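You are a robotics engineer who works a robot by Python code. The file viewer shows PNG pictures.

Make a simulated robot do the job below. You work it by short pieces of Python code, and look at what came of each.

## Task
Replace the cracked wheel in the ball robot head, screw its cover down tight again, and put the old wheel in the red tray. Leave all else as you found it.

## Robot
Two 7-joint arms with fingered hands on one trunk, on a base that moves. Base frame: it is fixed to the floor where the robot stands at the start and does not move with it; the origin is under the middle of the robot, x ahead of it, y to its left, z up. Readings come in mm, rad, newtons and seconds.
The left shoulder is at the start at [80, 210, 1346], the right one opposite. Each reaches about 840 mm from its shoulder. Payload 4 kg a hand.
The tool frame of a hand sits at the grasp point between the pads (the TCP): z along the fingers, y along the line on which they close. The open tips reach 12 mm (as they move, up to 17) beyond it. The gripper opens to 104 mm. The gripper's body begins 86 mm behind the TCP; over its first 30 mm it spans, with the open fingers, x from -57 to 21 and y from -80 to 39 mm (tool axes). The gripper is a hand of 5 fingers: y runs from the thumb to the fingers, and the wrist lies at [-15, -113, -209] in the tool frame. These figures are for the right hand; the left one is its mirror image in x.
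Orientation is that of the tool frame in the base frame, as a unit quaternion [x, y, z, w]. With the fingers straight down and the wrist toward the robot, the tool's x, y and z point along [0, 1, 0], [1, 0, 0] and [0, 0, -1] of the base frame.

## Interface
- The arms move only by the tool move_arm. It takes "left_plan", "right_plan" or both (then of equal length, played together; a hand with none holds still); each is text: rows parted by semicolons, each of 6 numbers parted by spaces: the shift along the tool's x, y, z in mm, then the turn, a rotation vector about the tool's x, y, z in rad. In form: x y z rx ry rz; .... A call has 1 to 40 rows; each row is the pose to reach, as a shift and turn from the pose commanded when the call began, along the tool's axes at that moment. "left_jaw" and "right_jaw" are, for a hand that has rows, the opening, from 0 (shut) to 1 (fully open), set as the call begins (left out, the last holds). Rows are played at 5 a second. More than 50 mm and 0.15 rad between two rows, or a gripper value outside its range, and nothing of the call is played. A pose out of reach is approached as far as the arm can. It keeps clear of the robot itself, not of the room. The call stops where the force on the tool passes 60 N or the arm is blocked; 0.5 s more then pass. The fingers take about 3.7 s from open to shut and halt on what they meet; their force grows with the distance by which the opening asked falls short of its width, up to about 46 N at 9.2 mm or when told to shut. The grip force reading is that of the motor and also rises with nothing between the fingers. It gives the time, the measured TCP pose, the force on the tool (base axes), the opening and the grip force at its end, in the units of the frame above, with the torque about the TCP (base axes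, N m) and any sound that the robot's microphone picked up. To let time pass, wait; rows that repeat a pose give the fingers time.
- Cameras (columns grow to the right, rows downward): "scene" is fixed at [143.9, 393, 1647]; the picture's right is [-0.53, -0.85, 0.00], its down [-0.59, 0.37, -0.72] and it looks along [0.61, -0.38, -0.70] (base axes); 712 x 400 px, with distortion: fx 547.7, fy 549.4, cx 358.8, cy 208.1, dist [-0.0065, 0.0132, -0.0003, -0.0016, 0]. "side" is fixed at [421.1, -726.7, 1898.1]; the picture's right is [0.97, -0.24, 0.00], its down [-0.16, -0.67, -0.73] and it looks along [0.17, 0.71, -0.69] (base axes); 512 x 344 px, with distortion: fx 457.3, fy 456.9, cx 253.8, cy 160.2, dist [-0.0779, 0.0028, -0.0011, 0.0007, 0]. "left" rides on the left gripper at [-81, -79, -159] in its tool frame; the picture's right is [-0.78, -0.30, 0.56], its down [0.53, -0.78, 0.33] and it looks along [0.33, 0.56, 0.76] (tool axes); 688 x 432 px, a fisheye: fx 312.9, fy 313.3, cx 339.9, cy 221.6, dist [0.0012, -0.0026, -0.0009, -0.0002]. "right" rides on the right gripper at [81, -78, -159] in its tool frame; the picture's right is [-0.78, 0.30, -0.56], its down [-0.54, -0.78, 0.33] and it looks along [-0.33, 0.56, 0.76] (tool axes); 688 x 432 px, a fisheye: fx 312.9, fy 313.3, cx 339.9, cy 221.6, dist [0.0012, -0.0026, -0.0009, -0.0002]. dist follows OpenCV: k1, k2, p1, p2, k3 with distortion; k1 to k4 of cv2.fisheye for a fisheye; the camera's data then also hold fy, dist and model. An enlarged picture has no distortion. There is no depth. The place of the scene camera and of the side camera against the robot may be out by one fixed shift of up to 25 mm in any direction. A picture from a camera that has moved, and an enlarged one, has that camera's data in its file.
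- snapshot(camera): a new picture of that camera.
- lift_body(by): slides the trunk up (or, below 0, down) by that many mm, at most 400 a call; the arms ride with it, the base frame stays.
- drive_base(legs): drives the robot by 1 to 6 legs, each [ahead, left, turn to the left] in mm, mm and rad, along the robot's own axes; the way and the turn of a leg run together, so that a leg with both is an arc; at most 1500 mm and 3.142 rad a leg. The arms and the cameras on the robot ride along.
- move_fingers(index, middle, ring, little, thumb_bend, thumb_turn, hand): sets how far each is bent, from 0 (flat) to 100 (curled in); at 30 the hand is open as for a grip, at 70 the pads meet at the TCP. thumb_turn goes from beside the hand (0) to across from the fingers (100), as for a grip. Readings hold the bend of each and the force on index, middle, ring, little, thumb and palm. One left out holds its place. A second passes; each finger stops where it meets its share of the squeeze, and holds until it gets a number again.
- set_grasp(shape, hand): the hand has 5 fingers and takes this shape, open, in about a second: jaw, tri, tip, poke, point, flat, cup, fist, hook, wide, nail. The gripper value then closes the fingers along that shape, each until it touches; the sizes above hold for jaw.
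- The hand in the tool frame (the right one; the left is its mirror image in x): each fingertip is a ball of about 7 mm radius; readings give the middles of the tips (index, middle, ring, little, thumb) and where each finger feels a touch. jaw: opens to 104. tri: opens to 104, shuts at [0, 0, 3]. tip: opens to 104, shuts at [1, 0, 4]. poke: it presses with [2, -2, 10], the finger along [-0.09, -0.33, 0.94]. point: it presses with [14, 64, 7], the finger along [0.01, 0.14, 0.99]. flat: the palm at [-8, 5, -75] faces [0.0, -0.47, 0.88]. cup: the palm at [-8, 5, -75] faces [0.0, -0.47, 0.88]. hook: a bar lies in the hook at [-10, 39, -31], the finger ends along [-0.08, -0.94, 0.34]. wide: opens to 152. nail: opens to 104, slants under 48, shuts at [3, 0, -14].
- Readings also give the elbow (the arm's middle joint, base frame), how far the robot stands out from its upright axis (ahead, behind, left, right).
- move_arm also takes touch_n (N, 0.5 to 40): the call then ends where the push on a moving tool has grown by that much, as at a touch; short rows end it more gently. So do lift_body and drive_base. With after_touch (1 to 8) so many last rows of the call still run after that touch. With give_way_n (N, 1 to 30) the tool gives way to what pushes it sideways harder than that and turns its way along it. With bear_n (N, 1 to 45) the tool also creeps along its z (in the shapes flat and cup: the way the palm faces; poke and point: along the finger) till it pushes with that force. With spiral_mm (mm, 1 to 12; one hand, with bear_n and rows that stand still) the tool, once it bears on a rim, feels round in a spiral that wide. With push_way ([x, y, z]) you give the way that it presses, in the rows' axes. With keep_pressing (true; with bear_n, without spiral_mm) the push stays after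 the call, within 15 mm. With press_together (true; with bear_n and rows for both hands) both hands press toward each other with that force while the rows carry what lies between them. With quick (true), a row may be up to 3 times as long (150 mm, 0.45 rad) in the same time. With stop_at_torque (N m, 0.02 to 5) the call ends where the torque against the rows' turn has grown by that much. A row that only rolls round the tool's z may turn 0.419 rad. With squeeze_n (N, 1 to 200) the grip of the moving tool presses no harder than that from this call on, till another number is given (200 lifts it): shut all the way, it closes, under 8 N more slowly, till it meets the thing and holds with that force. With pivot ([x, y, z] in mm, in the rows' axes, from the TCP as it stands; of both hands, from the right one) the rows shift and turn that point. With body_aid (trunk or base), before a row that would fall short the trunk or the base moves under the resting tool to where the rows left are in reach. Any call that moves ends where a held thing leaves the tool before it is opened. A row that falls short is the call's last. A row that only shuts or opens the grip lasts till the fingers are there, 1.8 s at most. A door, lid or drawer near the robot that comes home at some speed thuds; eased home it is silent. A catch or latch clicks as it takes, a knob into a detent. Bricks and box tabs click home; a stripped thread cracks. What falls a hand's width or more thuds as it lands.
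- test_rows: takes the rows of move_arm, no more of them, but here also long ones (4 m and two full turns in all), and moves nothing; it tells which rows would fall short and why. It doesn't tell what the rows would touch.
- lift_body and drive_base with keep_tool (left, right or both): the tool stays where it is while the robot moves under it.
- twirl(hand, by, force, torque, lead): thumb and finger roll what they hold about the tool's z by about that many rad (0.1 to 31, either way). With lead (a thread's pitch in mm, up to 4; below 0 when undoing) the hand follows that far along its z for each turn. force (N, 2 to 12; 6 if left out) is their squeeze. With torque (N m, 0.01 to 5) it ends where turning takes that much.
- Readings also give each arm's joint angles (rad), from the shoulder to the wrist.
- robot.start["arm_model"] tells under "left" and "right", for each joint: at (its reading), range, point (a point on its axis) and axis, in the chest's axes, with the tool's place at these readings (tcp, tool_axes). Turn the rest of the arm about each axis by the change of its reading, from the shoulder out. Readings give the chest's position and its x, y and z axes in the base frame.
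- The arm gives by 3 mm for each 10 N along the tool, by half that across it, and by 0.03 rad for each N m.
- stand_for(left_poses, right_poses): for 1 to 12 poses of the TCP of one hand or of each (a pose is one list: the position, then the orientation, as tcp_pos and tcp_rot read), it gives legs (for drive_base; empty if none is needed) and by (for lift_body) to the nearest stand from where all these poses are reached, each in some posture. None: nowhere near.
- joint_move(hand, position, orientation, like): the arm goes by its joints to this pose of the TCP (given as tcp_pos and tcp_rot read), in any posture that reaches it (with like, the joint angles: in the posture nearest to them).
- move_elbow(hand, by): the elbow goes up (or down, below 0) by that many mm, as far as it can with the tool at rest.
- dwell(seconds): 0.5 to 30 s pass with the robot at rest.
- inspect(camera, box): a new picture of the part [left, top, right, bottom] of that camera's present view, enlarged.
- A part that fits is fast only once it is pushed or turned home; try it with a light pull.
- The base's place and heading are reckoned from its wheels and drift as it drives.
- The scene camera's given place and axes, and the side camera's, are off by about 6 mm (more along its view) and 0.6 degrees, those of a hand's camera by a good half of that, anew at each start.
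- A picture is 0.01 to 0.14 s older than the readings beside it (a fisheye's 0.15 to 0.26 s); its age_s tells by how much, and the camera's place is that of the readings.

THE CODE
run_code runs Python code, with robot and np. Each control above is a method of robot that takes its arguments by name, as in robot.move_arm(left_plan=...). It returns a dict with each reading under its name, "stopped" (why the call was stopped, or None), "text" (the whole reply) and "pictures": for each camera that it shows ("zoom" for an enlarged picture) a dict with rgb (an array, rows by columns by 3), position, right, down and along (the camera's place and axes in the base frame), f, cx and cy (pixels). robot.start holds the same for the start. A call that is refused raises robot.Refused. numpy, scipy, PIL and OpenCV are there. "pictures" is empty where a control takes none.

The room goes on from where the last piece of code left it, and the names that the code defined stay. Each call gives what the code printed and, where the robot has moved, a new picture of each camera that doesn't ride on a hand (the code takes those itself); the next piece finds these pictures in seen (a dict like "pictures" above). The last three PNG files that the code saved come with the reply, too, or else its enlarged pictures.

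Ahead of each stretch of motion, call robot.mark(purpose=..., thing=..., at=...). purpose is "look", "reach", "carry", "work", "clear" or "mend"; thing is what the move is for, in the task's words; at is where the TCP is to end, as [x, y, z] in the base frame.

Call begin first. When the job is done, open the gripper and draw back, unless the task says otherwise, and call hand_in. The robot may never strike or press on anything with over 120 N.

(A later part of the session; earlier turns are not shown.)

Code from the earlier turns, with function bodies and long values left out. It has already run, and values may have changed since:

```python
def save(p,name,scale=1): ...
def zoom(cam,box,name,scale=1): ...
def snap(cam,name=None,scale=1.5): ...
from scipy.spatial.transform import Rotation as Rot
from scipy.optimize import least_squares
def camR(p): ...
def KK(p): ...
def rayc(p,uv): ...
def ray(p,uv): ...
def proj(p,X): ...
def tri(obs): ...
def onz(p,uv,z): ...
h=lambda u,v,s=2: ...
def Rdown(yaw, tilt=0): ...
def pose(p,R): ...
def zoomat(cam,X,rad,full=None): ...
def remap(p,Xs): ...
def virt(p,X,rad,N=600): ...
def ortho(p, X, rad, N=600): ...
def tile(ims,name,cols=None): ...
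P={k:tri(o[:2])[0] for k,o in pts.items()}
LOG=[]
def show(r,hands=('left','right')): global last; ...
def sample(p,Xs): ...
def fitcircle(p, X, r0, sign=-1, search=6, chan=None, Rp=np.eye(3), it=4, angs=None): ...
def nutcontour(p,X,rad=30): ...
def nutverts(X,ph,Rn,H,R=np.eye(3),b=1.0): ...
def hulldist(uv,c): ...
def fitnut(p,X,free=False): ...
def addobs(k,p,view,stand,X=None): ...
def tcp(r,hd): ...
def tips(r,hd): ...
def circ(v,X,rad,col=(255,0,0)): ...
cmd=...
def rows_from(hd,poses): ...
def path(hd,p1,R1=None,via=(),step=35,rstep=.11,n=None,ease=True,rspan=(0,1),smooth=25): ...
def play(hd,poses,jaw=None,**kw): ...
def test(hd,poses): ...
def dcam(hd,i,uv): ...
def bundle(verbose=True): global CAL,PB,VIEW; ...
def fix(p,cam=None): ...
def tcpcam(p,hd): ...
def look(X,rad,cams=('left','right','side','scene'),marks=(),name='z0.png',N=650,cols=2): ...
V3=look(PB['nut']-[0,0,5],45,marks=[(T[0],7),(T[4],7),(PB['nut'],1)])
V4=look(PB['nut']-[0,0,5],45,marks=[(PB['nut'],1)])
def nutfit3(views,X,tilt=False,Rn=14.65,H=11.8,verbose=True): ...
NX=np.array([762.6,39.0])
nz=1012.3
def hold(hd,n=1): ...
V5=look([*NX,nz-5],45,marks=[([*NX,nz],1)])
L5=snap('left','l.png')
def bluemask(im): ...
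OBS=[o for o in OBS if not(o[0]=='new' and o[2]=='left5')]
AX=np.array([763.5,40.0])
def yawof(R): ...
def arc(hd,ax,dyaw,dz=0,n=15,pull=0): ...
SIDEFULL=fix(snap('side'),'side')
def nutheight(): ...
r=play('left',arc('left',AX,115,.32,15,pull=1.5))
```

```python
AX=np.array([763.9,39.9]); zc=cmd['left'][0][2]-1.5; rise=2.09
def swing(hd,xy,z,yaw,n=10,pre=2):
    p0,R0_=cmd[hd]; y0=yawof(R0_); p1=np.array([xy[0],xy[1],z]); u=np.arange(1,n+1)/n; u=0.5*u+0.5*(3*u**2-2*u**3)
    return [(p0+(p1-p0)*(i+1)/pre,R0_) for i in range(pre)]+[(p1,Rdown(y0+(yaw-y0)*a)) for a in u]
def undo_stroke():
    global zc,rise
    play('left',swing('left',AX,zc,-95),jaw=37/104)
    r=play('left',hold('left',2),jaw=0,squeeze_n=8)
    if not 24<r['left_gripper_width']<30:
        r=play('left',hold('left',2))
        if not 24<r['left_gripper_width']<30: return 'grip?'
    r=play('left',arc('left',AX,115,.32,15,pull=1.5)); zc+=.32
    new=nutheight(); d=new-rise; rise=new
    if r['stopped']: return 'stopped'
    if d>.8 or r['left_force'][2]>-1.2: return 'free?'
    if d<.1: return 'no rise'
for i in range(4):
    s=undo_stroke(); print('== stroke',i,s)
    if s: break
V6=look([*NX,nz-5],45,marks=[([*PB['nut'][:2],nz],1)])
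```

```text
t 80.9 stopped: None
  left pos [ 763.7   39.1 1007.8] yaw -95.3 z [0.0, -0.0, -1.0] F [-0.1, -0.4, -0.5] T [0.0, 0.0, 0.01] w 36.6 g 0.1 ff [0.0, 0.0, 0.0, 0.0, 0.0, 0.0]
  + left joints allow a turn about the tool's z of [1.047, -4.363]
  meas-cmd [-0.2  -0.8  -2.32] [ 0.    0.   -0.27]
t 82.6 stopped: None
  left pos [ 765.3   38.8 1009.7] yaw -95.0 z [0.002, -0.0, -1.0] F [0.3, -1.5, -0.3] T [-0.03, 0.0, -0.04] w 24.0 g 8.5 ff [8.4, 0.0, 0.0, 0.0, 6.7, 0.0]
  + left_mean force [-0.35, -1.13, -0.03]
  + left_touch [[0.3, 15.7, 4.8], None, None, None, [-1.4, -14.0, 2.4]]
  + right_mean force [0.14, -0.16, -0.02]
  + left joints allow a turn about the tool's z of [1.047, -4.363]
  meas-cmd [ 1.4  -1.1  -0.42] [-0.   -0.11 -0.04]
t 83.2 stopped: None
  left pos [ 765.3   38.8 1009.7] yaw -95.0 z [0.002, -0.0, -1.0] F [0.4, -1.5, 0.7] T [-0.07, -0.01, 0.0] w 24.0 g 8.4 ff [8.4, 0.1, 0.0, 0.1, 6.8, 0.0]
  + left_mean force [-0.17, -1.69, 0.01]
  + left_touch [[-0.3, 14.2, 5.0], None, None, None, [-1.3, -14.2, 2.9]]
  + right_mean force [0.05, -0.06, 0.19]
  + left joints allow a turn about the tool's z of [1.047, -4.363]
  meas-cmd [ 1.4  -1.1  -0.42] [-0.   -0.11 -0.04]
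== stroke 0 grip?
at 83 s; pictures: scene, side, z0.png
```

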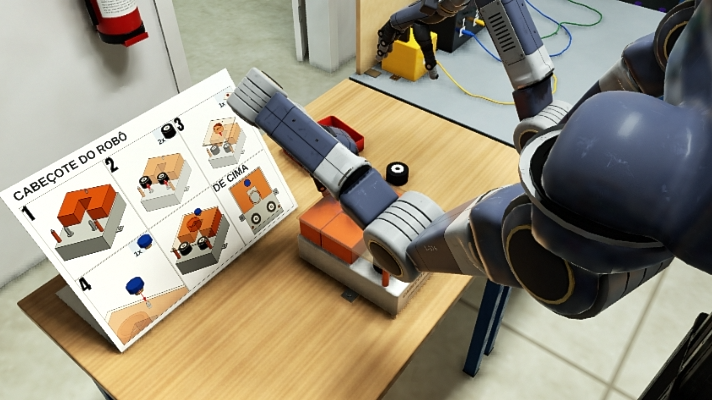

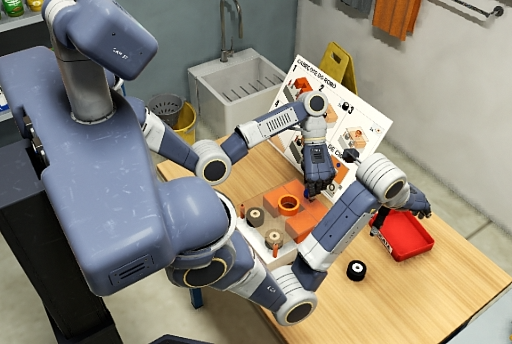

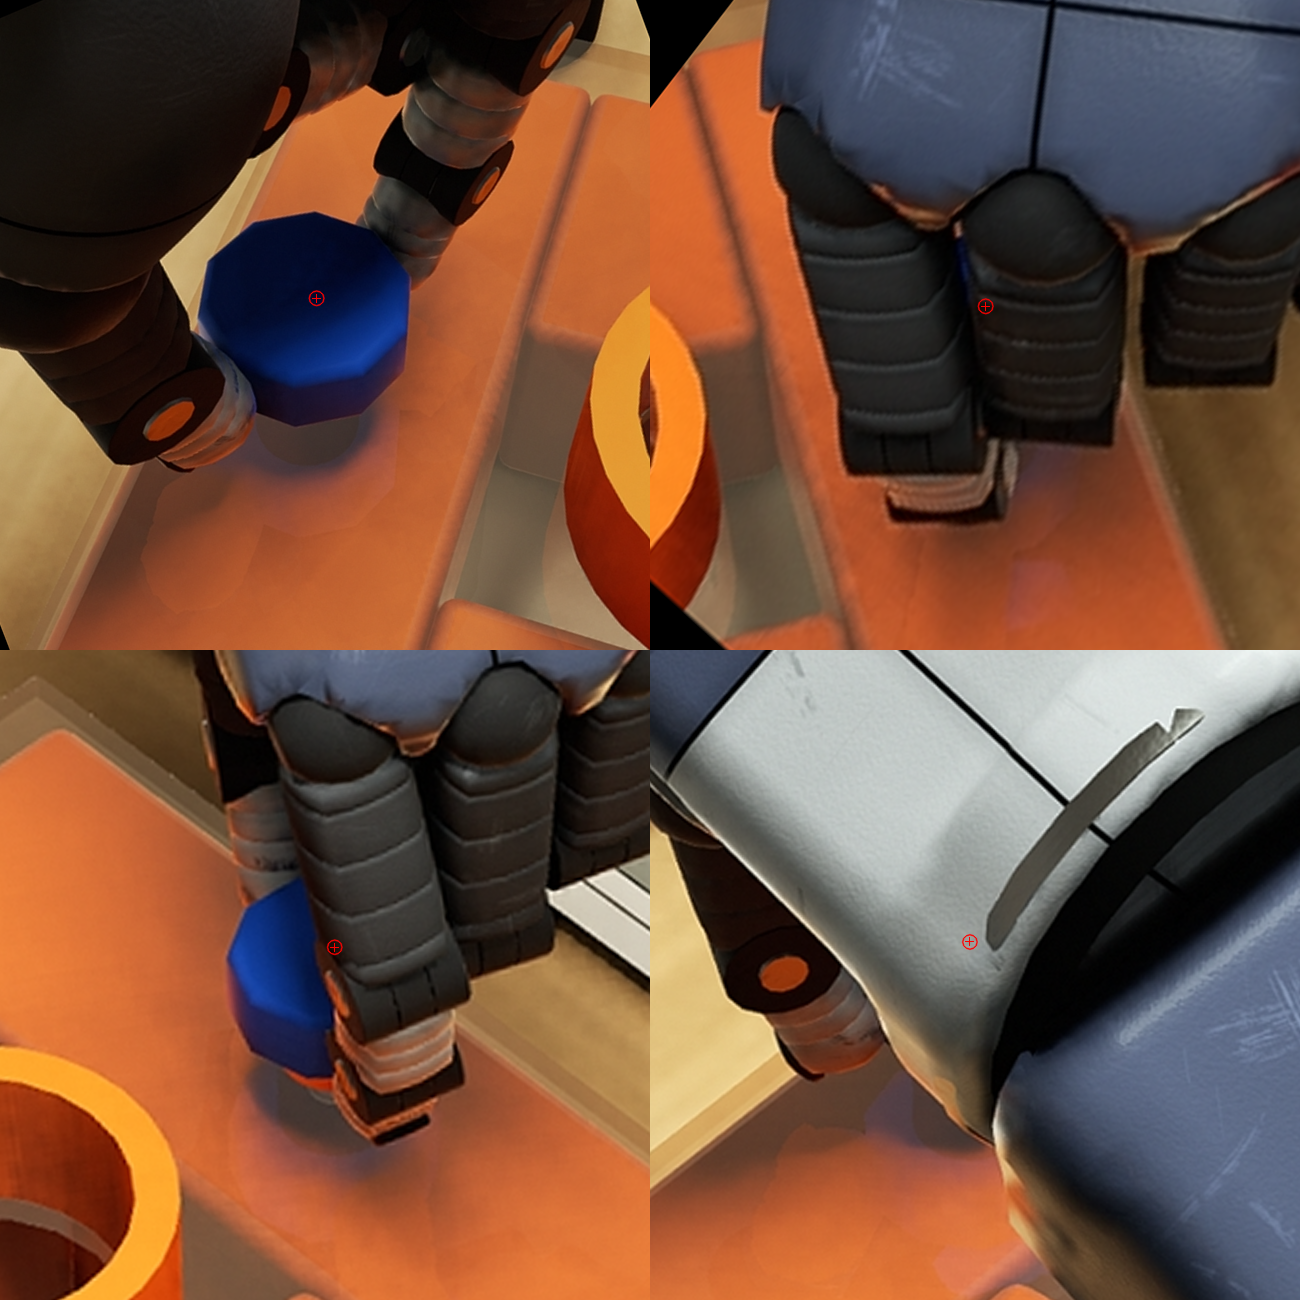

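```python
def show(r,hands=('left','right')):
    global last
    last=r; LOG.append({k:v for k,v in r.items() if k!='pictures'})
    for hd in hands:
        R=Rot.from_quat(r[hd+'_tcp_rot']).as_matrix()
        print('t',r['t'],hd,'pos',np.array(r[hd+'_tcp_pos']),'yaw %.1f'%np.degrees(np.arctan2(R[1,1],R[0,1])),'z',np.round(R[:2,2],3).tolist(),'F',r.get(hd+'_mean force',r[hd+'_force']),'T',r[hd+'_ft_torque'],'w',r[hd+'_gripper_width'],'g',r[hd+'_grasp_force'],'ff',r[hd+'_finger forces'],'STOPPED: '+str(r['stopped']) if r['stopped'] else '')
    std=set(robot.start.keys())
    for k in r:
        if k not in std and 'mean force' not in k and 'joints allow' not in k and not k.endswith('_touch'): print('  +',k,r[k])
    for l in r['text'].split('\n'):
        if l.split(':')[0] not in r: print('  >',l)
def undo_stroke(regrip=True):
    global zc,rise
    if regrip:
        play('left',swing('left',AX,zc,-95),jaw=37/104)
        r=play('left',hold('left',1),jaw=0,squeeze_n=8)
        if not 21<r['left_gripper_width']<30: return 'grip?'
    r=play('left',arc('left',AX,115,.32,15,pull=1.5)); zc+=.32
    new=nutheight(); d=new-rise; rise=new
    if r['stopped']: return 'stopped'
    if d>.8 or r['left_force'][2]>-1.2: return 'free?'
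    if d<.1: return 'no rise'
AX=np.array([763.7,39.8])
for i in range(6):
    s=undo_stroke(i>0); print('== stroke',i,s)
    if s: break
V6=look([*NX,nz-5],45,marks=[([*PB['nut'][:2],nz],1)])
```

```text
t 86.7 left pos [ 763.6   40.2 1009.9] yaw 20.1 z [0.002, -0.001] F [0.9, 1.4, -2.3] T [0.0, 0.01, -0.08] w 23.4 g 7.9 ff [7.8, 0.0, 0.0, 0.0, 7.3, 0.0] 
  meas-cmd [ 0.08  0.26 -2.04] [-0.07 -0.09  0.11]
  nut rise 2.40 ph 18.8 side 0.11 res 1.39
== stroke 0 None
t 90.3 left pos [ 763.2   39.4 1009.8] yaw -95.3 z [-0.002, 0.0] F [-0.3, -0.3, 0.2] T [0.03, -0.05, 0.02] w 35.1 g 0.2 ff [0.1, 0.1, 0.0, 0.0, 0.1, 0.0] 
  meas-cmd [-0.5  -0.4  -0.64] [ 0.    0.11 -0.27]
t 91.6 left pos [ 763.7   38.8 1009.8] yaw -95.2 z [-0.002, 0.0] F [0.04, -0.45, -0.04] T [-0.03, 0.0, 0.02] w 23.3 g 8.1 ff [7.9, 0.0, 0.0, 0.1, 6.9, 0.0] 
  meas-cmd [ 0.   -1.   -0.64] [ 0.    0.11 -0.16]
t 95.0 left pos [ 763.5   39.  1010.8] yaw 20.0 z [0.004, -0.005] F [0.8, 1.0, -2.6] T [0.03, -0.08, -0.02] w 23.5 g 8.1 ff [7.4, 0.1, 0.0, 0.0, 6.5, 0.0] 
  meas-cmd [-0.2  -0.8  -1.46] [-0.29 -0.22 -0.05]
  nut rise 2.74 ph 24.8 side 0.12 res 1.11
== stroke 1 None
t 98.6 left pos [ 763.7   39.1 1009.7] yaw -95.2 z [0.0, 0.006] F [0.1, -0.8, 0.1] T [0.01, 0.04, 0.02] w 36.7 g 0.2 ff [0.1, 0.0, 0.0, 0.0, 0.0, 0.0] 
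  meas-cmd [ 0.   -0.7  -1.06] [ 0.34 -0.01 -0.16]
t 100.1 left pos [ 763.    38.4 1009.9] yaw -95.0 z [-0.002, 0.004] F [-0.11, -0.68, 0.22] T [-0.01, 0.0, 0.02] w 23.2 g 8.1 ff [8.6, 0.0, 0.1, 0.0, 6.9, 0.1] 
  meas-cmd [-0.7  -1.4  -0.86] [ 0.23  0.1  -0.04]
t 103.6 left pos [ 763.6   38.8 1010.8] yaw 19.8 z [0.004, -0.001] F [1.5, -0.6, -2.1] T [0.01, -0.02, -0.01] w 23.8 g 8.1 ff [7.9, 0.0, 0.0, 0.0, 6.4, 0.0] 
  meas-cmd [-0.1  -1.   -1.78] [-0.04 -0.25 -0.21]
  nut rise 3.06 ph 29.6 side 0.27 res 1.00
== stroke 2 None
t 107.3 left pos [ 763.9   40.1 1010.8] yaw -95.2 z [-0.0, -0.004] F [0.8, -0.5, 0.2] T [-0.02, 0.01, -0.03] w 36.2 g 0.0 ff [0.1, 0.0, 0.0, 0.0, 0.0, 0.0] 
  meas-cmd [ 0.2   0.3  -0.28] [-0.23  0.01 -0.16]
t 108.8 left pos [ 764.2   39.5 1010.3] yaw -94.8 z [0.002, -0.004] F [0.58, -0.79, 0.27] T [-0.06, 0.02, 0.03] w 24.4 g 8.2 ff [8.0, 0.0, 0.0, 0.0, 6.5, 0.0] 
  meas-cmd [ 0.5  -0.3  -0.78] [-0.23 -0.1   0.19]
t 112.2 left pos [ 763.2   38.  1010.3] yaw 20.0 z [0.002, -0.001] F [-0.3, 0.4, -0.3] T [-0.05, 0.01, -0.06] w 23.0 g 3.5 ff [3.6, 0.0, 0.0, 0.1, 3.0, 0.1] 
  meas-cmd [-0.5 -1.8 -2.6] [-0.07 -0.09  0.04]
  nut rise 3.35 ph 31.0 side 0.29 res 1.09
== stroke 3 free?
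at 112 s; pictures: scene, side, z0.png
```

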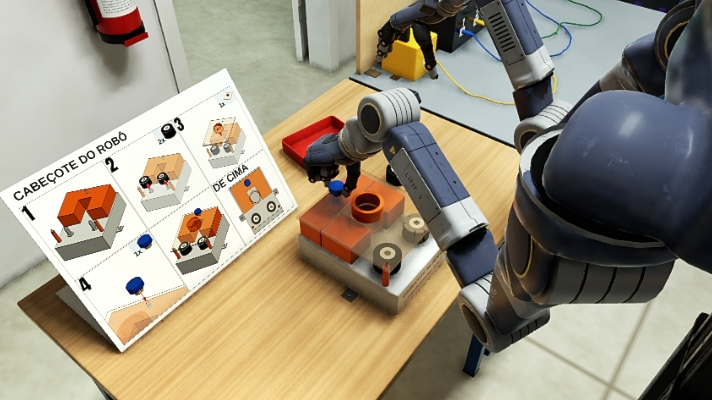

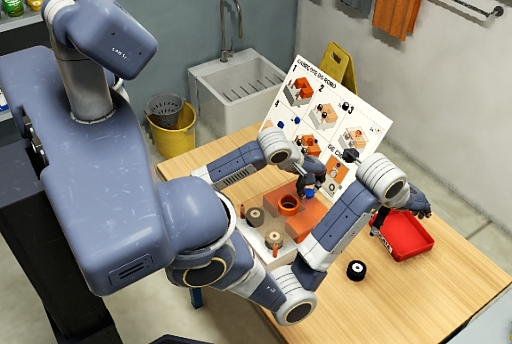

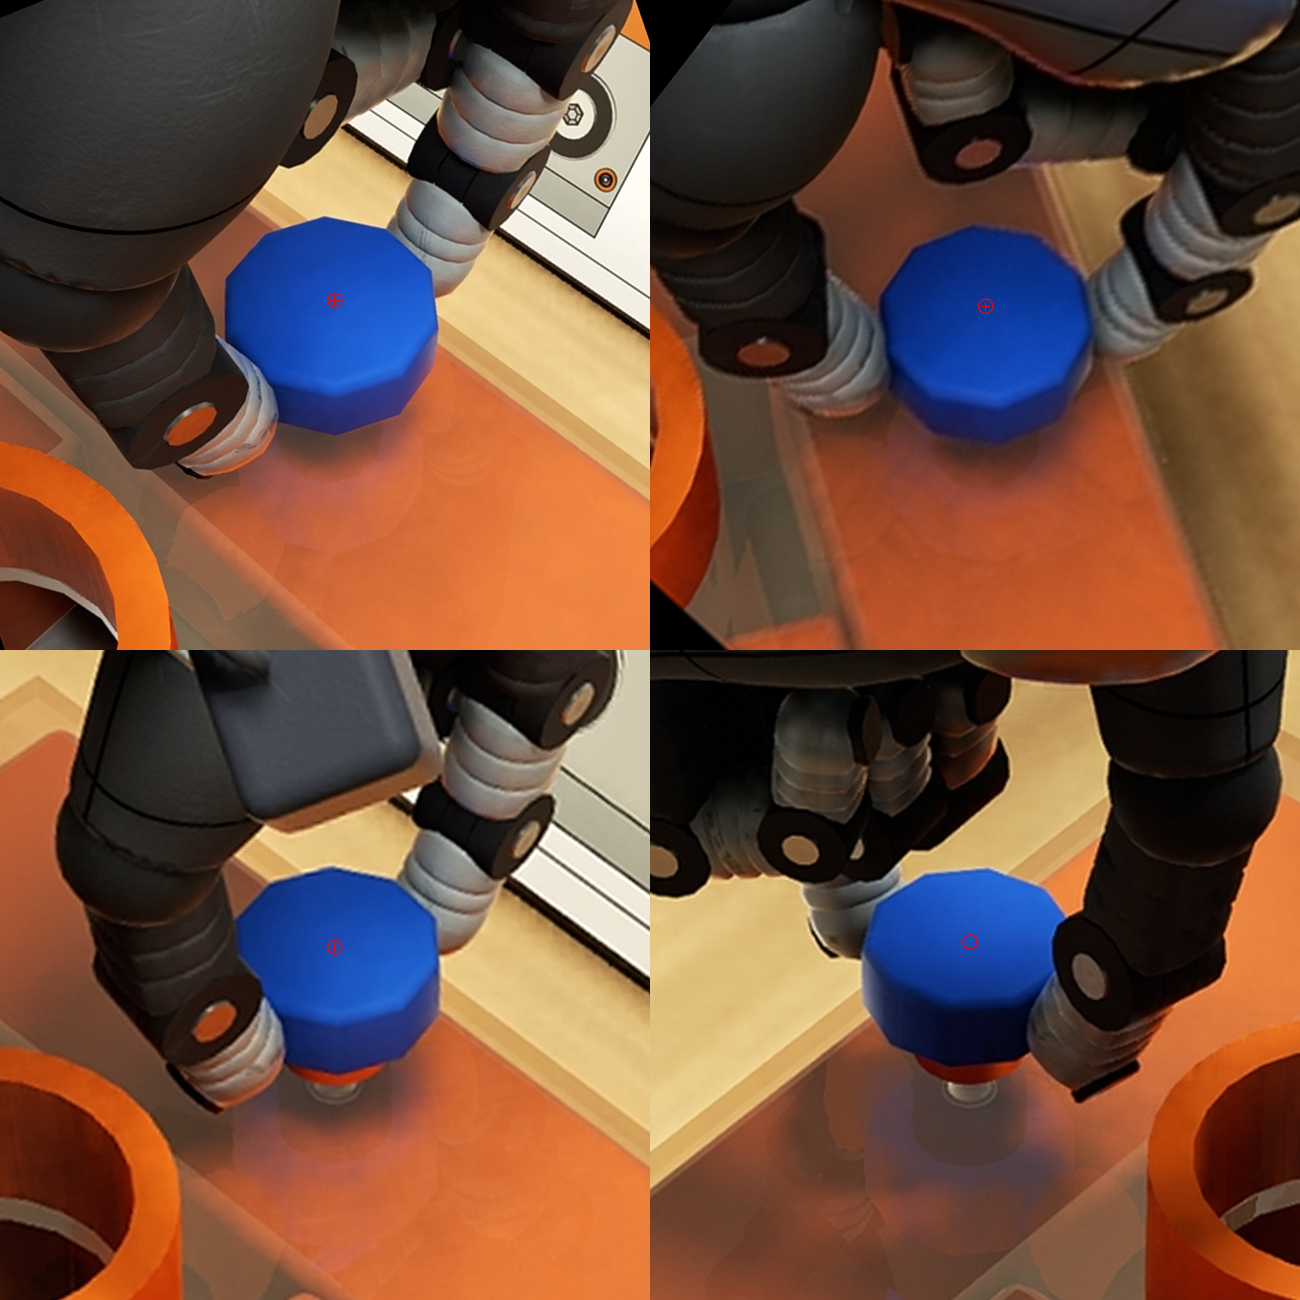

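```python
r=play('left',path('left',cmd['left'][0]+[0,0,2],n=2,ease=False),jaw=0,squeeze_n=8); new=nutheight(); print(r['left_fingertips'],r.get('left_touch'))
```

```text
t 113.1 left pos [ 763.7   37.9 1014.2] yaw 20.0 z [-0.001, -0.002] F [0.9, 1.3, -3.1] T [-0.01, 0.02, 0.02] w 24.2 g 7.8 ff [5.9, 0.0, 0.1, 0.0, 4.8, 0.0] 
  meas-cmd [ 0.  -1.9 -0.7] [-0.09  0.07 -0.05]
  nut rise 3.35 ph 31.2 side 0.26 res 1.08
[[0.2, 19.6, 3.9], [8.0, -2.1, -57.3], [25.1, -4.5, -64.2], [36.1, -6.0, -69.0], [-0.6, -20.2, 3.3]] [[-0.3, 13.7, 5.4], None, None, None, [0.2, -13.7, 3.1]]
at 113 s; pictures: scene, side, 198_zoom.png
```

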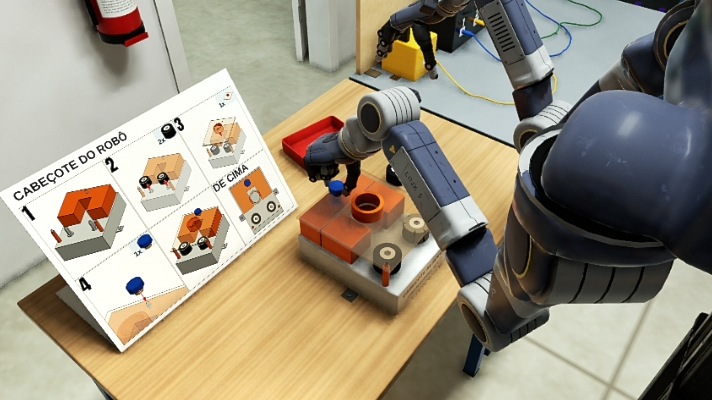

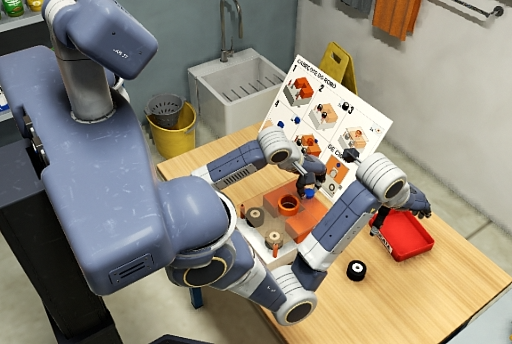

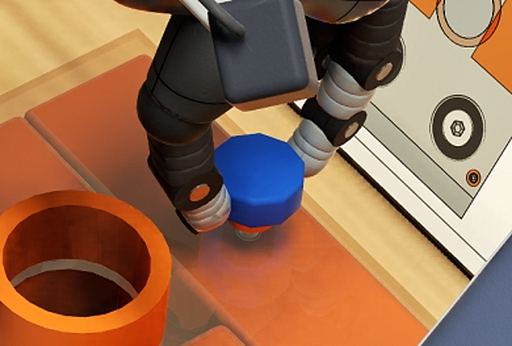

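```python
AX=np.array([763.8,39.8])
def undo_stroke(regrip=True):
    global zc,rise
    if regrip:
        play('left',swing('left',AX,zc,-95),jaw=37/104)
        r=play('left',hold('left',1),jaw=0,squeeze_n=8)
        if not 21<r['left_gripper_width']<30: return 'grip?'
    r=play('left',arc('left',AX,115,.32,15,pull=2.0)); zc+=.32
    new=nutheight(); d=new-rise; rise=new
    if r['stopped']: return 'stopped'
    if d>.6 or r['left_force'][2]>-1.0: return 'free?'
    if d<.1: return 'no rise'
for i in range(8):
    s=undo_stroke(); print('== stroke',i,s)
    if s: break
V6=look([*NX,nz-5],45,marks=[([*PB['nut'][:2],nz],1)])
```

```text
t 116.0 left pos [ 762.9   39.7 1010.8] yaw -95.3 z [0.002, -0.0] F [-0.4, 0.5, -0.3] T [0.0, 0.0, -0.03] w 36.4 g 0.1 ff [0.1, 0.0, 0.0, 0.0, 0.0, 0.1] 
  meas-cmd [-0.9 -0.1 -0.6] [-0.   -0.11 -0.27]
t 117.5 left pos [ 763.9   38.2 1009.4] yaw -95.0 z [0.002, -0.0] F [0.24, -0.46, -0.06] T [-0.04, -0.02, -0.01] w 27.2 g 8.5 ff [7.7, 0.0, 0.0, 0.0, 6.4, 0.0] 
  meas-cmd [ 0.1 -1.6 -2. ] [-0.   -0.11 -0.04]
t 120.9 left pos [ 764.1   39.2 1012.2] yaw 20.2 z [-0.003, -0.0] F [-0.2, 1.3, -2.5] T [0.01, 0.01, -0.04] w 25.7 g 8.1 ff [7.1, 0.0, 0.1, 0.0, 6.1, 0.1] 
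  meas-cmd [ 0.3  -0.6  -1.52] [-0.03  0.16  0.2 ]
  nut rise 3.66 ph 1.3 side 0.21 res 1.10
== stroke 0 None
t 123.8 left pos [ 764.    38.7 1011.3] yaw -95.2 z [-0.002, 0.0] F [-0.6, -0.1, 0.2] T [-0.01, 0.04, 0.02] w 37.3 g 0.1 ff [0.0, 0.0, 0.0, 0.0, 0.0, 0.0] 
  meas-cmd [ 0.2  -1.1  -0.42] [ 0.    0.11 -0.16]
t 125.3 left pos [ 764.4   38.4 1011. ] yaw -95.0 z [0.0, 0.002] F [0.16, -0.24, 0.25] T [-0.03, 0.01, 0.02] w 27.0 g 7.9 ff [6.8, 0.0, 0.0, 0.0, 6.4, 0.0] 
  meas-cmd [ 0.6  -1.4  -0.72] [ 0.11 -0.   -0.04]
t 128.8 left pos [ 764.1   39.6 1013.5] yaw 20.1 z [0.002, -0.001] F [-0.6, 1.2, -0.1] T [0.03, -0.02, -0.01] w 26.0 g 7.9 ff [6.7, 0.0, 0.1, 0.0, 6.8, 0.1] 
  meas-cmd [ 0.3  -0.2  -0.54] [-0.07 -0.09  0.11]
  nut rise 5.28 ph 31.0 side 1.01 res 3.44
== stroke 1 free?
at 129 s; pictures: scene, side, z0.png
```

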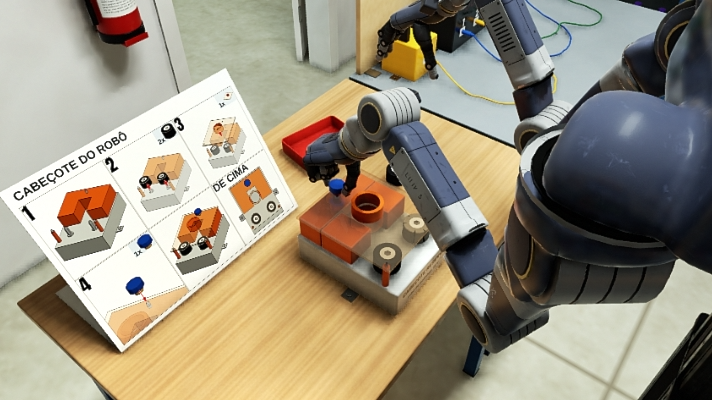

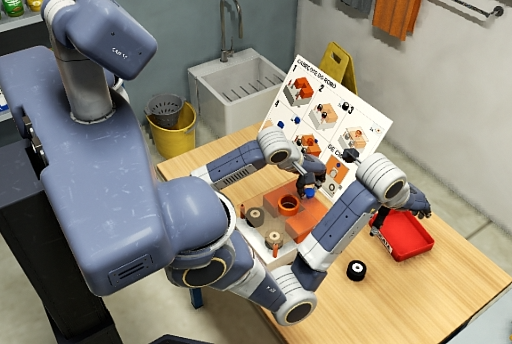

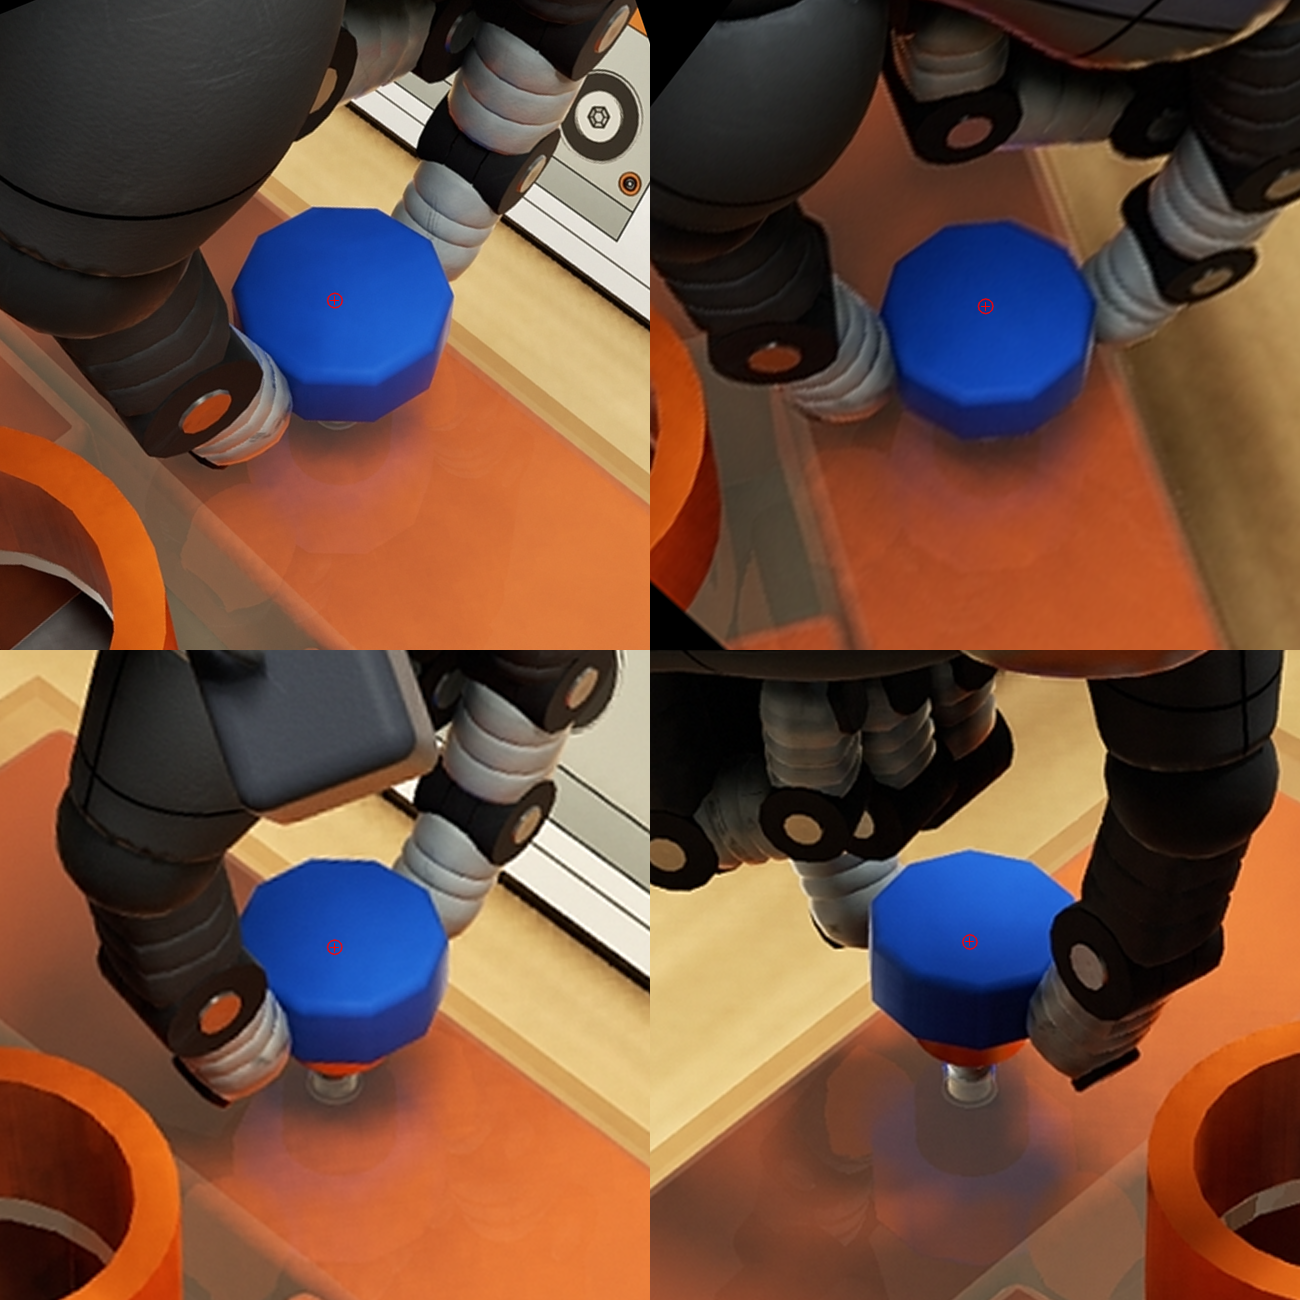

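```python
NUTOFF=[cmd['left'][0].copy(),cmd['left'][1].copy()]; print(NUTOFF[0])
q=nutfit3([V6[c] for c in ('side','scene')],PB['nut']+[0,0,5],tilt=True,Rn=14.8,H=12)
q=nutfit3([fix(V4[c]['raw']) for c in ('side','scene')],PB['nut']+[0,0,2],tilt=True,Rn=14.8,H=12)
q=nutfit3([fix(V3[c]['raw']) for c in ('side','scene')],PB['nut']+[0,0,0],tilt=True,Rn=14.8,H=12)
q=nutfit3([V6[c] for c in ('left',)],PB['nut']+[0,0,5],tilt=True,Rn=14.8,H=12)
q=nutfit3([V6[c] for c in ('right',)],PB['nut']+[0,0,5],tilt=True,Rn=14.8,H=12)
```

```text
[ 763.8    39.8  1014.04]
nut top [ 764.53   37.97 1016.33] ph 10.2 tilt [ 1.27 -0.04] res 0.82
nut top [ 763.94   38.98 1012.27] ph 11.5 tilt [-0.42 -0.14] res 0.90
nut top [ 763.88   38.86 1010.42] ph 20.3 tilt [-0.43  0.09] res 1.28
nut top [ 765.13   38.36 1015.18] ph 11.5 tilt [3.75 0.68] res 0.73
nut top [ 764.41   38.06 1013.03] ph 9.1 tilt [5.34 0.3 ] res 0.80
at 129 s; pictures: none, as the robot has not moved
```

```python
robot.mark(purpose='carry',thing='thumb nut of the cover',at=[645,265,1080])
p0=cmd['left'][0].copy(); R0_=cmd['left'][1].copy()
pre=[(p0+np.array([-.3,.9,dz]),R0_) for dz in (1,3,7,13)]
cmd['left']=[pre[-1][0],R0_]
ps=path('left',[645,265,1080],Rdown(-5),via=[[763,42,1068]],step=42,smooth=35)
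cmd['left']=[p0,R0_]
test('left',pre+ps)
r=play('left',pre+ps); print(r['left_joint angles'])
L7=snap('left','l.png')
STUD=PB['nut']-[0,0,16]
V7=look(STUD,20,marks=[(STUD,.5)],N=500)
```

```text
every row is in reach
left fingertips at the last pose, as now bent (base frame): [[664.0, 263.0, 1075.0], [644.0, 273.0, 1136.0], [642.0, 290.0, 1143.0], [643.0, 302.0, 1148.0], [624.0, 265.0, 1075.0]]
t 132.2 left pos [ 645.8  265.4 1080.4] yaw -4.9 z [-0.004, 0.002] F [0.2, -0.7, 0.5] T [-0.01, -0.01, -0.03] w 24.4 g 7.8 ff [6.7, 0.0, 0.0, 0.0, 6.5, 0.1] 
  meas-cmd [0.8 0.4 0.4] [0.09 0.24 0.06]
[-0.225, 0.581, 0.723, 1.861, 0.136, -1.904, -0.857]
at 132 s; pictures: scene, side, l.png, z0.png
```

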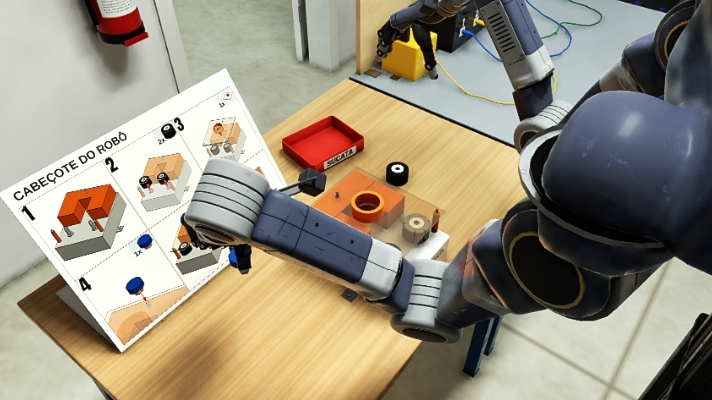

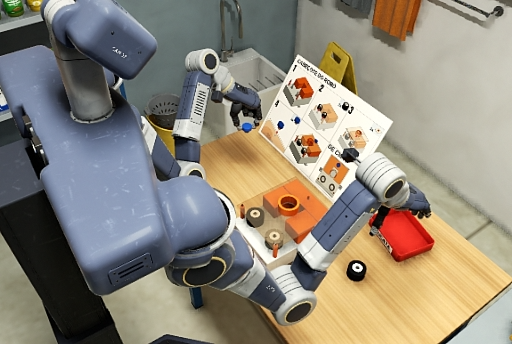

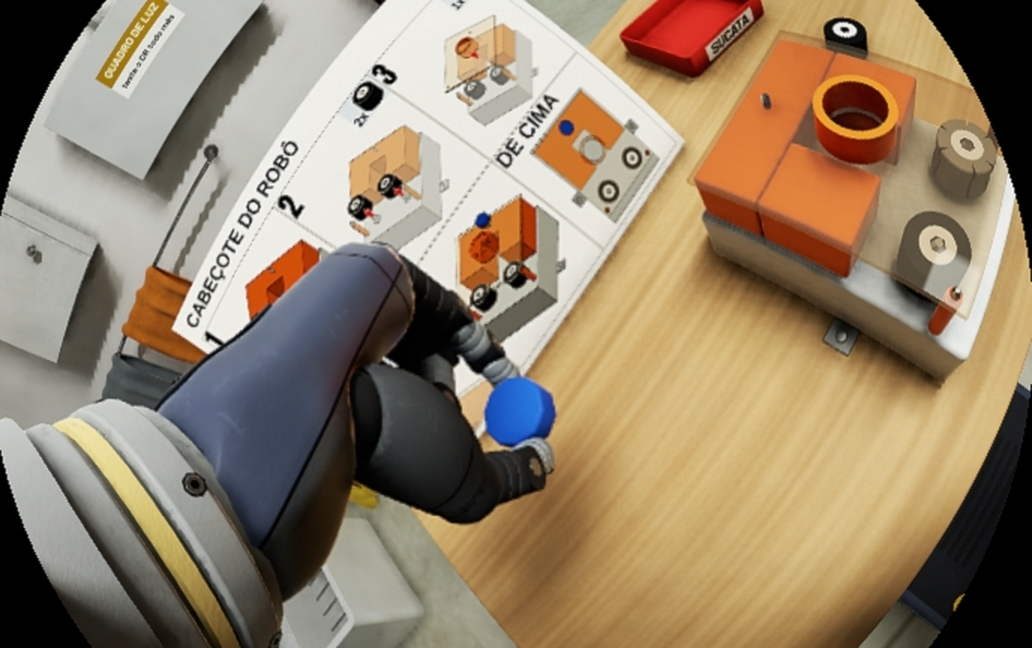

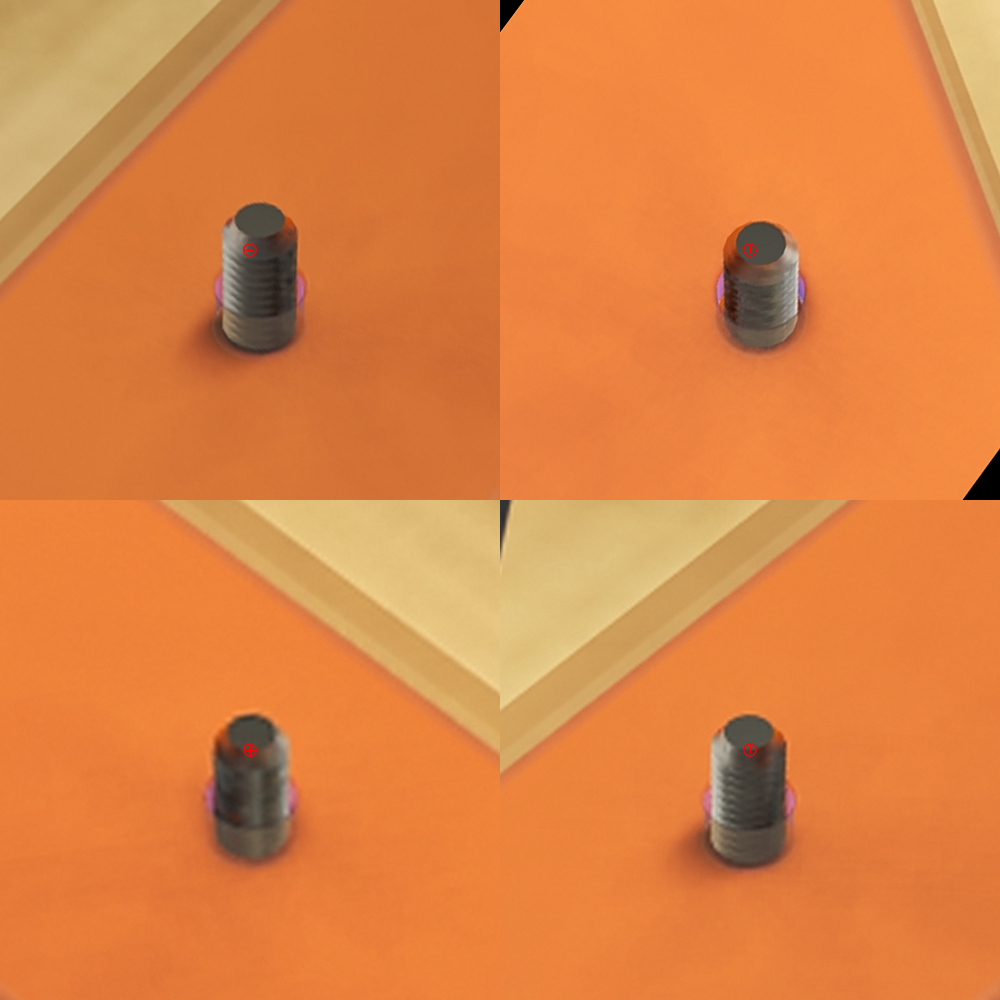

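```python
r7=last; print(r7['left_elbow'])
P['stud']=STUD+[0,0,2]
for c,uv,view in [('left',(259.5,219.5),'left7'),('right',(261,243),'right7'),('side',(251,232),'side'),('scene',(249,232.5),'scene')]:
    zf=V7[c]; o,d=ray(zf['virt'],uv); OBS.append(('stud',c,view,1,zf['raw'],proj(zf,o+300*d)))
for k,rad in [('old',35),('ring',40),('good',35)]:
    addobs(k,zoomat('left',PB[k],rad,fix(L7,'left')),'left7',1,PB[k])
R7=snap('right'); addobs('new',zoomat('right',PB['new'],35,fix(R7,'right')),'right7',1,PB['new'])
bundle()
Uh=np.array([np.cos(np.radians(20.3)),np.sin(np.radians(20.3)),0]); Vh=np.array([-Uh[1],Uh[0],0]); Z=np.array([0,0,1.])
C0=np.array([*PB['ring'][:2],988.4])
G={'pinL':np.array([584.5,53,996]),'pinR':np.array([636.5,-88,996]),'FL':C0-107*Uh+83*Vh,'FR':C0-107*Uh-83*Vh,'BL':C0+92*Uh+83*Vh,'BR':C0+92*Uh-83*Vh}
REF={};ims=[]
for c in ('left','side','scene'):
    full=fix(snap(c),c)
    for k,X in G.items():
        try:
            z=zoomat(c,X,18,full); REF[k,c]=z; v=virt(fix(z),X,15,240); REF[k,c,'v']=v; ims.append(v['rgb'].copy())
        except Exception as e: ims.append(np.zeros((240,240,3),'uint8'))
tile(ims,'z0.png',6)
```

```text
[437.2, 88.0, 1088.6]
old left left7 [647.75 -56.35 973.35] [13.1   0.04]
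ring left left7 [ 703.01   11.58 1013.43] [22.    0.04]
good left left7 [616.58  26.69 973.34] [13.06  0.04]
new right right7 [ 837.28 -153.21  909.24] [12.95  0.04]
cost 22.42680223083842 odo [-0.28  0.32  0.1 ]
good [614.7   30.45 973.7 ] [0.49 0.41 1.54]
new [ 841.23 -152.76  909.68] [0.68 0.52 1.65]
nut [ 764.02   38.69 1010.71] [0.53 0.36 1.53]
old [645.17 -51.93 973.7 ] [0.49 0.38 1.54]
ring [ 700.29   15.25 1013.74] [0.47 0.35 1.51]
stud [764.19  38.74 996.56] [0.54 0.37 1.54]
left [-0.3   1.75  0.52  0.06 -0.01  0.21] [0.86 0.66 1.13 0.08 0.08 0.08]
right [ 2.43 -1.29  2.18  0.26 -0.05 -0.1 ] [0.91 0.72 1.16 0.1  0.1  0.09]
scene [  8.48 -10.   -12.7   -0.31   0.08   0.05] [1.54 1.69 2.18 0.08 0.09 0.1 ]
side [ 3.18 -5.35 -8.41  0.09  0.08 -0.5 ] [3.45 3.82 2.52 0.18 0.16 0.08]
left0 [-0.29 -0.07  0.03 -0.07  0.02 -0.02]
left1 [ 0.81 -0.37 -1.1   0.01  0.03 -0.05]
left2 [-0.07  0.48 -0.16  0.04 -0.04  0.03]
left3 [-0.19  0.05  1.39 -0.04 -0.04  0.03]
left5 [-0.61 -0.13  0.11  0.01  0.03 -0.  ]
left7 [ 0.    0.62 -0.18  0.06  0.01 -0.02]
right0 [ 0.28  0.08  0.21  0.07 -0.01  0.  ]
right1 [ 0.39 -0.74 -0.52 -0.09 -0.02 -0.05]
right7 [-0.31  0.09  0.18  0.01  0.    0.07]
at 132 s; pictures: z0.png
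```

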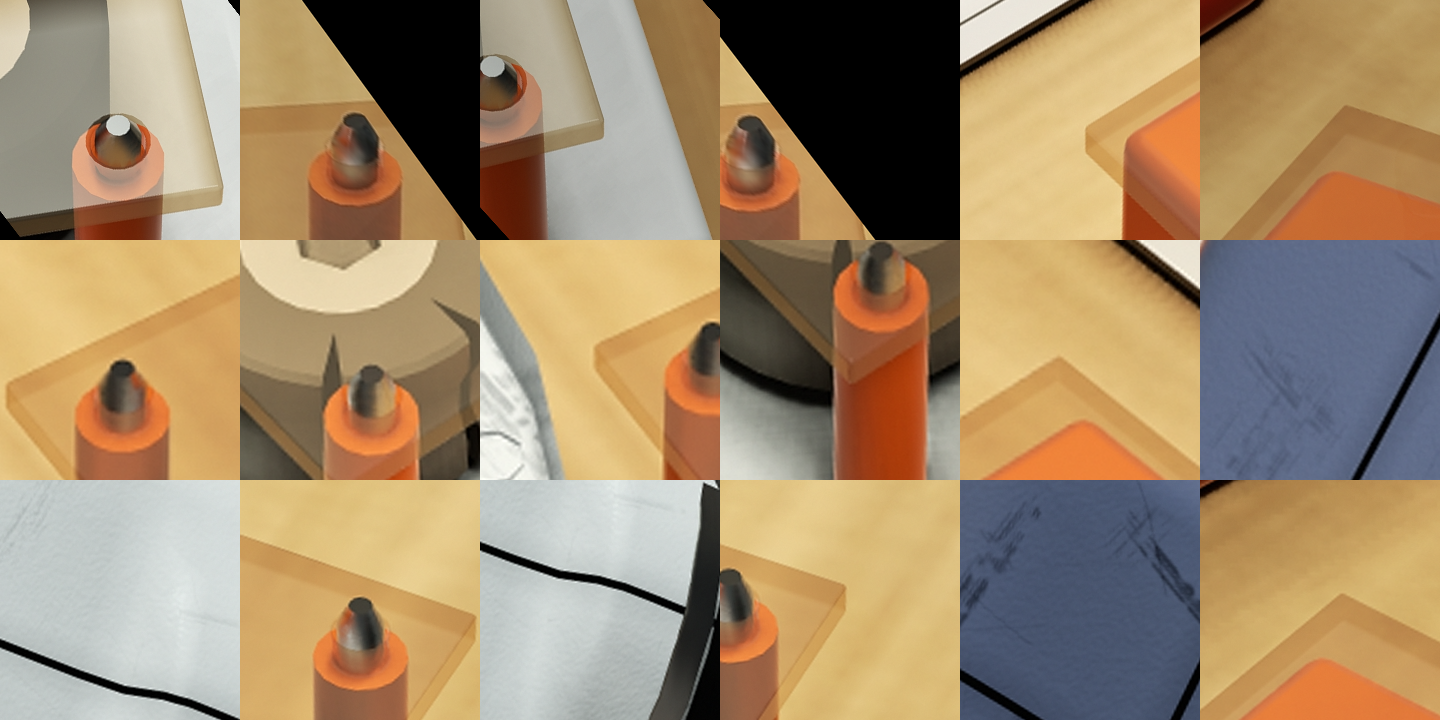

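```python
print(np.mean([l['right_tcp_pos'] for l in LOG],0),cmd['right'][0], yawof(Rot.from_quat([l['right_tcp_rot'] for l in LOG]).mean().as_matrix()),Rot.from_quat([l['right_tcp_rot'] for l in LOG]).mean().as_matrix()[:,2]*100)
cmd['right']=[np.mean([l['right_tcp_pos'] for l in LOG],0),Rot.from_quat([l['right_tcp_rot'] for l in LOG]).mean().as_matrix()]
robot.mark(purpose='reach',thing='cover',at=[700,15,1004])
r=robot.set_grasp(shape='tri',hand='right'); show(r,('right',)); print(r['right_fingertips'])
ps=path('right',[700.3,15.2,1050],Rdown(20.3),via=[[712,0,1105]],step=42)
test('right',ps)
r=play('right',ps,jaw=72/104); print(r['right_fingertips'],r['right_joint angles'],r['right_elbow'])
R8=snap('right','r.png'); r8=r
```

```text
[ 873.52 -184.62 1129.48] [ 873.2 -182.7 1130.3] 20.363344738117494 [  -0.16    0.11 -100.  ]
t 133.1 right pos [ 873.1 -184.5 1129.4] yaw 20.4 z [-0.002, 0.001] F [-0.3, 0.9, 0.2] T [-0.01, 0.0, 0.03] w 102.3 g 0.0 ff [0.1, 0.1, 0.0, 0.1, 0.0, 0.0] 
[[8.5, 57.5, 3.5], [-9.4, 59.2, 4.0], [-25.0, -7.1, -52.4], [-36.3, -9.5, -55.2], [0.2, -58.5, 2.3]]
every row is in reach
right fingertips at the last pose, as now bent (base frame): [[750.0, 45.0, 1048.0], [757.0, 28.0, 1047.0], [701.0, -9.0, 1103.0], [703.0, -20.0, 1106.0], [643.0, -4.0, 1049.0]]
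t 136.2 right pos [ 698.5   15.5 1050.3] yaw 20.4 z [-0.002, 0.001] F [-0.7, 0.5, -0.5] T [0.01, 0.01, -0.01] w 72.9 g 0.1 ff [0.0, 0.0, 0.0, 0.0, 0.0, 0.0] 
  meas-cmd [-1.8  0.3  0.3] [0.07 0.09 0.06]
[[8.6, 42.4, 4.3], [-7.4, 42.9, 3.9], [-24.8, -6.6, -55.5], [-37.1, -7.6, -61.1], [0.6, -43.8, 3.4]] [-0.332, 0.408, -0.414, 1.847, -0.267, -1.728, 0.646] [514.8, -255.5, 1062.0]
at 136 s; pictures: scene, side, r.png
```

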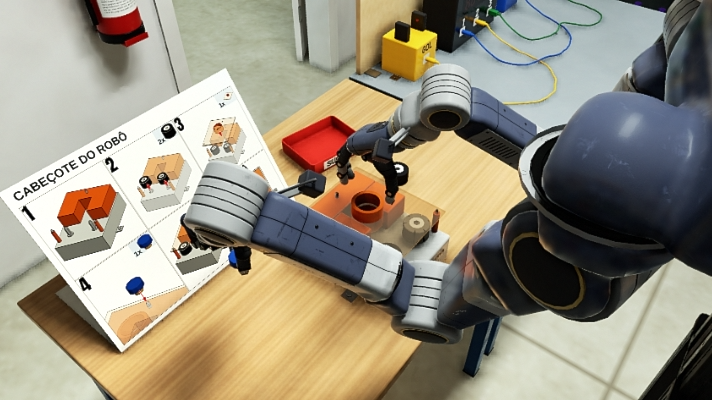

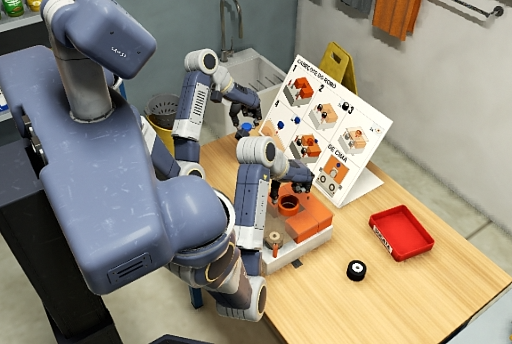

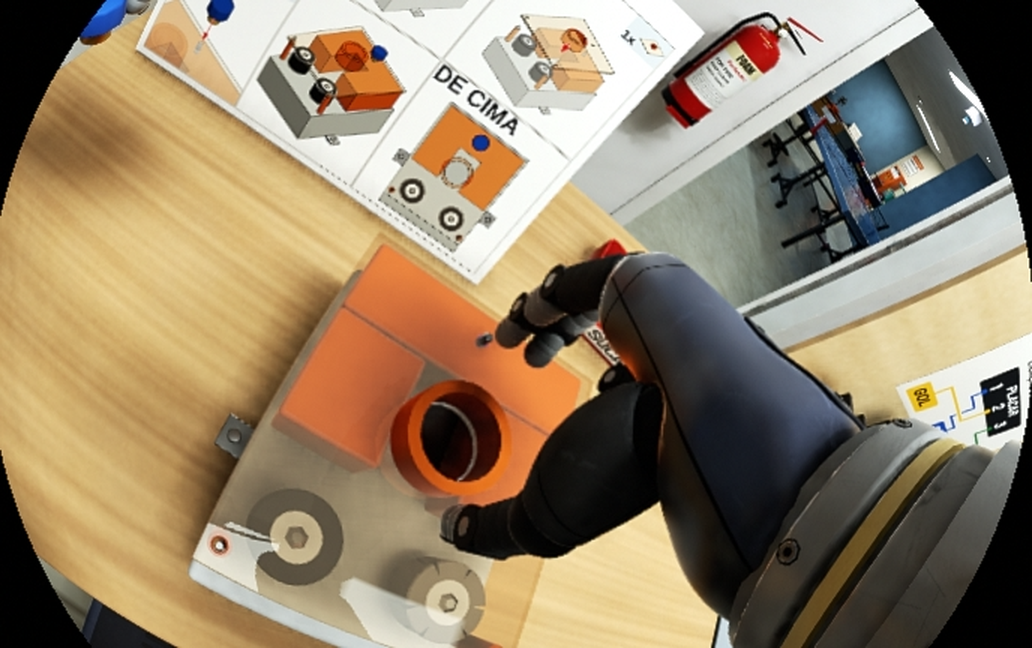

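```python
def addview(cam,view,keys,full=None):
    full=full or snap(cam); ff=fix(full,cam)
    for k in keys:
        z=zoomat(cam,PB[k],{'ring':34}.get(k,22),ff); zf=fix(z)
        if k=='ring': o=fitcircle(zf,PB[k],21.75,sign=1,chan=[1,0,0],search=3)
        else: o=fitcircle(zf,PB[k],12.95,search=3)
        print(k,o[0]-PB[k],np.round(o[1:],2))
        if o[2]<.1: OBS.append((k,cam,view,1,z,proj(zf,o[0])))
addview('right','right8',['ring','good','old'],R8)
bundle()
T=tips(r8,'right'); print(tcpcam(R8,'right')[0]-cmd['right'][0])
V8=look([700,15,1030],65,marks=[(T[0],7),(T[1],7),(T[4],7),(PB['ring'],1)])
```

```text
ring [ 1.09 -0.37  0.  ] [21.9   0.04]
good [ 0.67 -0.28  0.  ] [12.98  0.04]
old [ 0.79 -0.62  0.  ] [12.99  0.04]
cost 23.43875650435211 odo [-0.05  0.28  0.1 ]
good [614.75  30.42 974.01] [0.48 0.35 1.51]
new [ 841.13 -152.6   910.04] [0.66 0.5  1.6 ]
nut [ 763.98   38.68 1011.  ] [0.52 0.31 1.5 ]
old [645.22 -51.9  974.02] [0.48 0.36 1.51]
ring [ 700.3    15.24 1014.03] [0.47 0.3  1.49]
stud [764.14  38.73 996.86] [0.53 0.32 1.51]
left [-0.28  1.67  0.42  0.05 -0.02  0.2 ] [0.86 0.62 1.13 0.08 0.08 0.07]
right [ 2.38 -1.18  2.19  0.28 -0.07 -0.09] [0.89 0.67 1.15 0.09 0.09 0.08]
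scene [  8.66 -10.3  -12.27  -0.32   0.07   0.05] [1.48 1.65 2.02 0.08 0.09 0.09]
side [ 3.41 -5.12 -7.72  0.1   0.07 -0.5 ] [3.41 3.79 2.34 0.17 0.16 0.08]
left0 [-0.28 -0.09  0.05 -0.07  0.01 -0.02]
left1 [ 0.87 -0.36 -1.08  0.01  0.02 -0.05]
left2 [-0.    0.54 -0.11  0.04 -0.05  0.03]
left3 [-0.12  0.11  1.47 -0.03 -0.04  0.03]
left5 [-0.55 -0.21  0.2   0.    0.03 -0.  ]
left7 [ 0.07  0.58 -0.15  0.05  0.   -0.02]
right0 [ 0.28  0.1   0.24  0.07 -0.01  0.  ]
right1 [ 0.4  -0.74 -0.43 -0.09 -0.02 -0.05]
right7 [-0.29  0.09  0.26  0.01  0.    0.07]
right8 [-0.37  0.01 -0.53  0.01  0.03  0.  ]
[-1.53 -0.06  0.73]
at 136 s; pictures: z0.png
```

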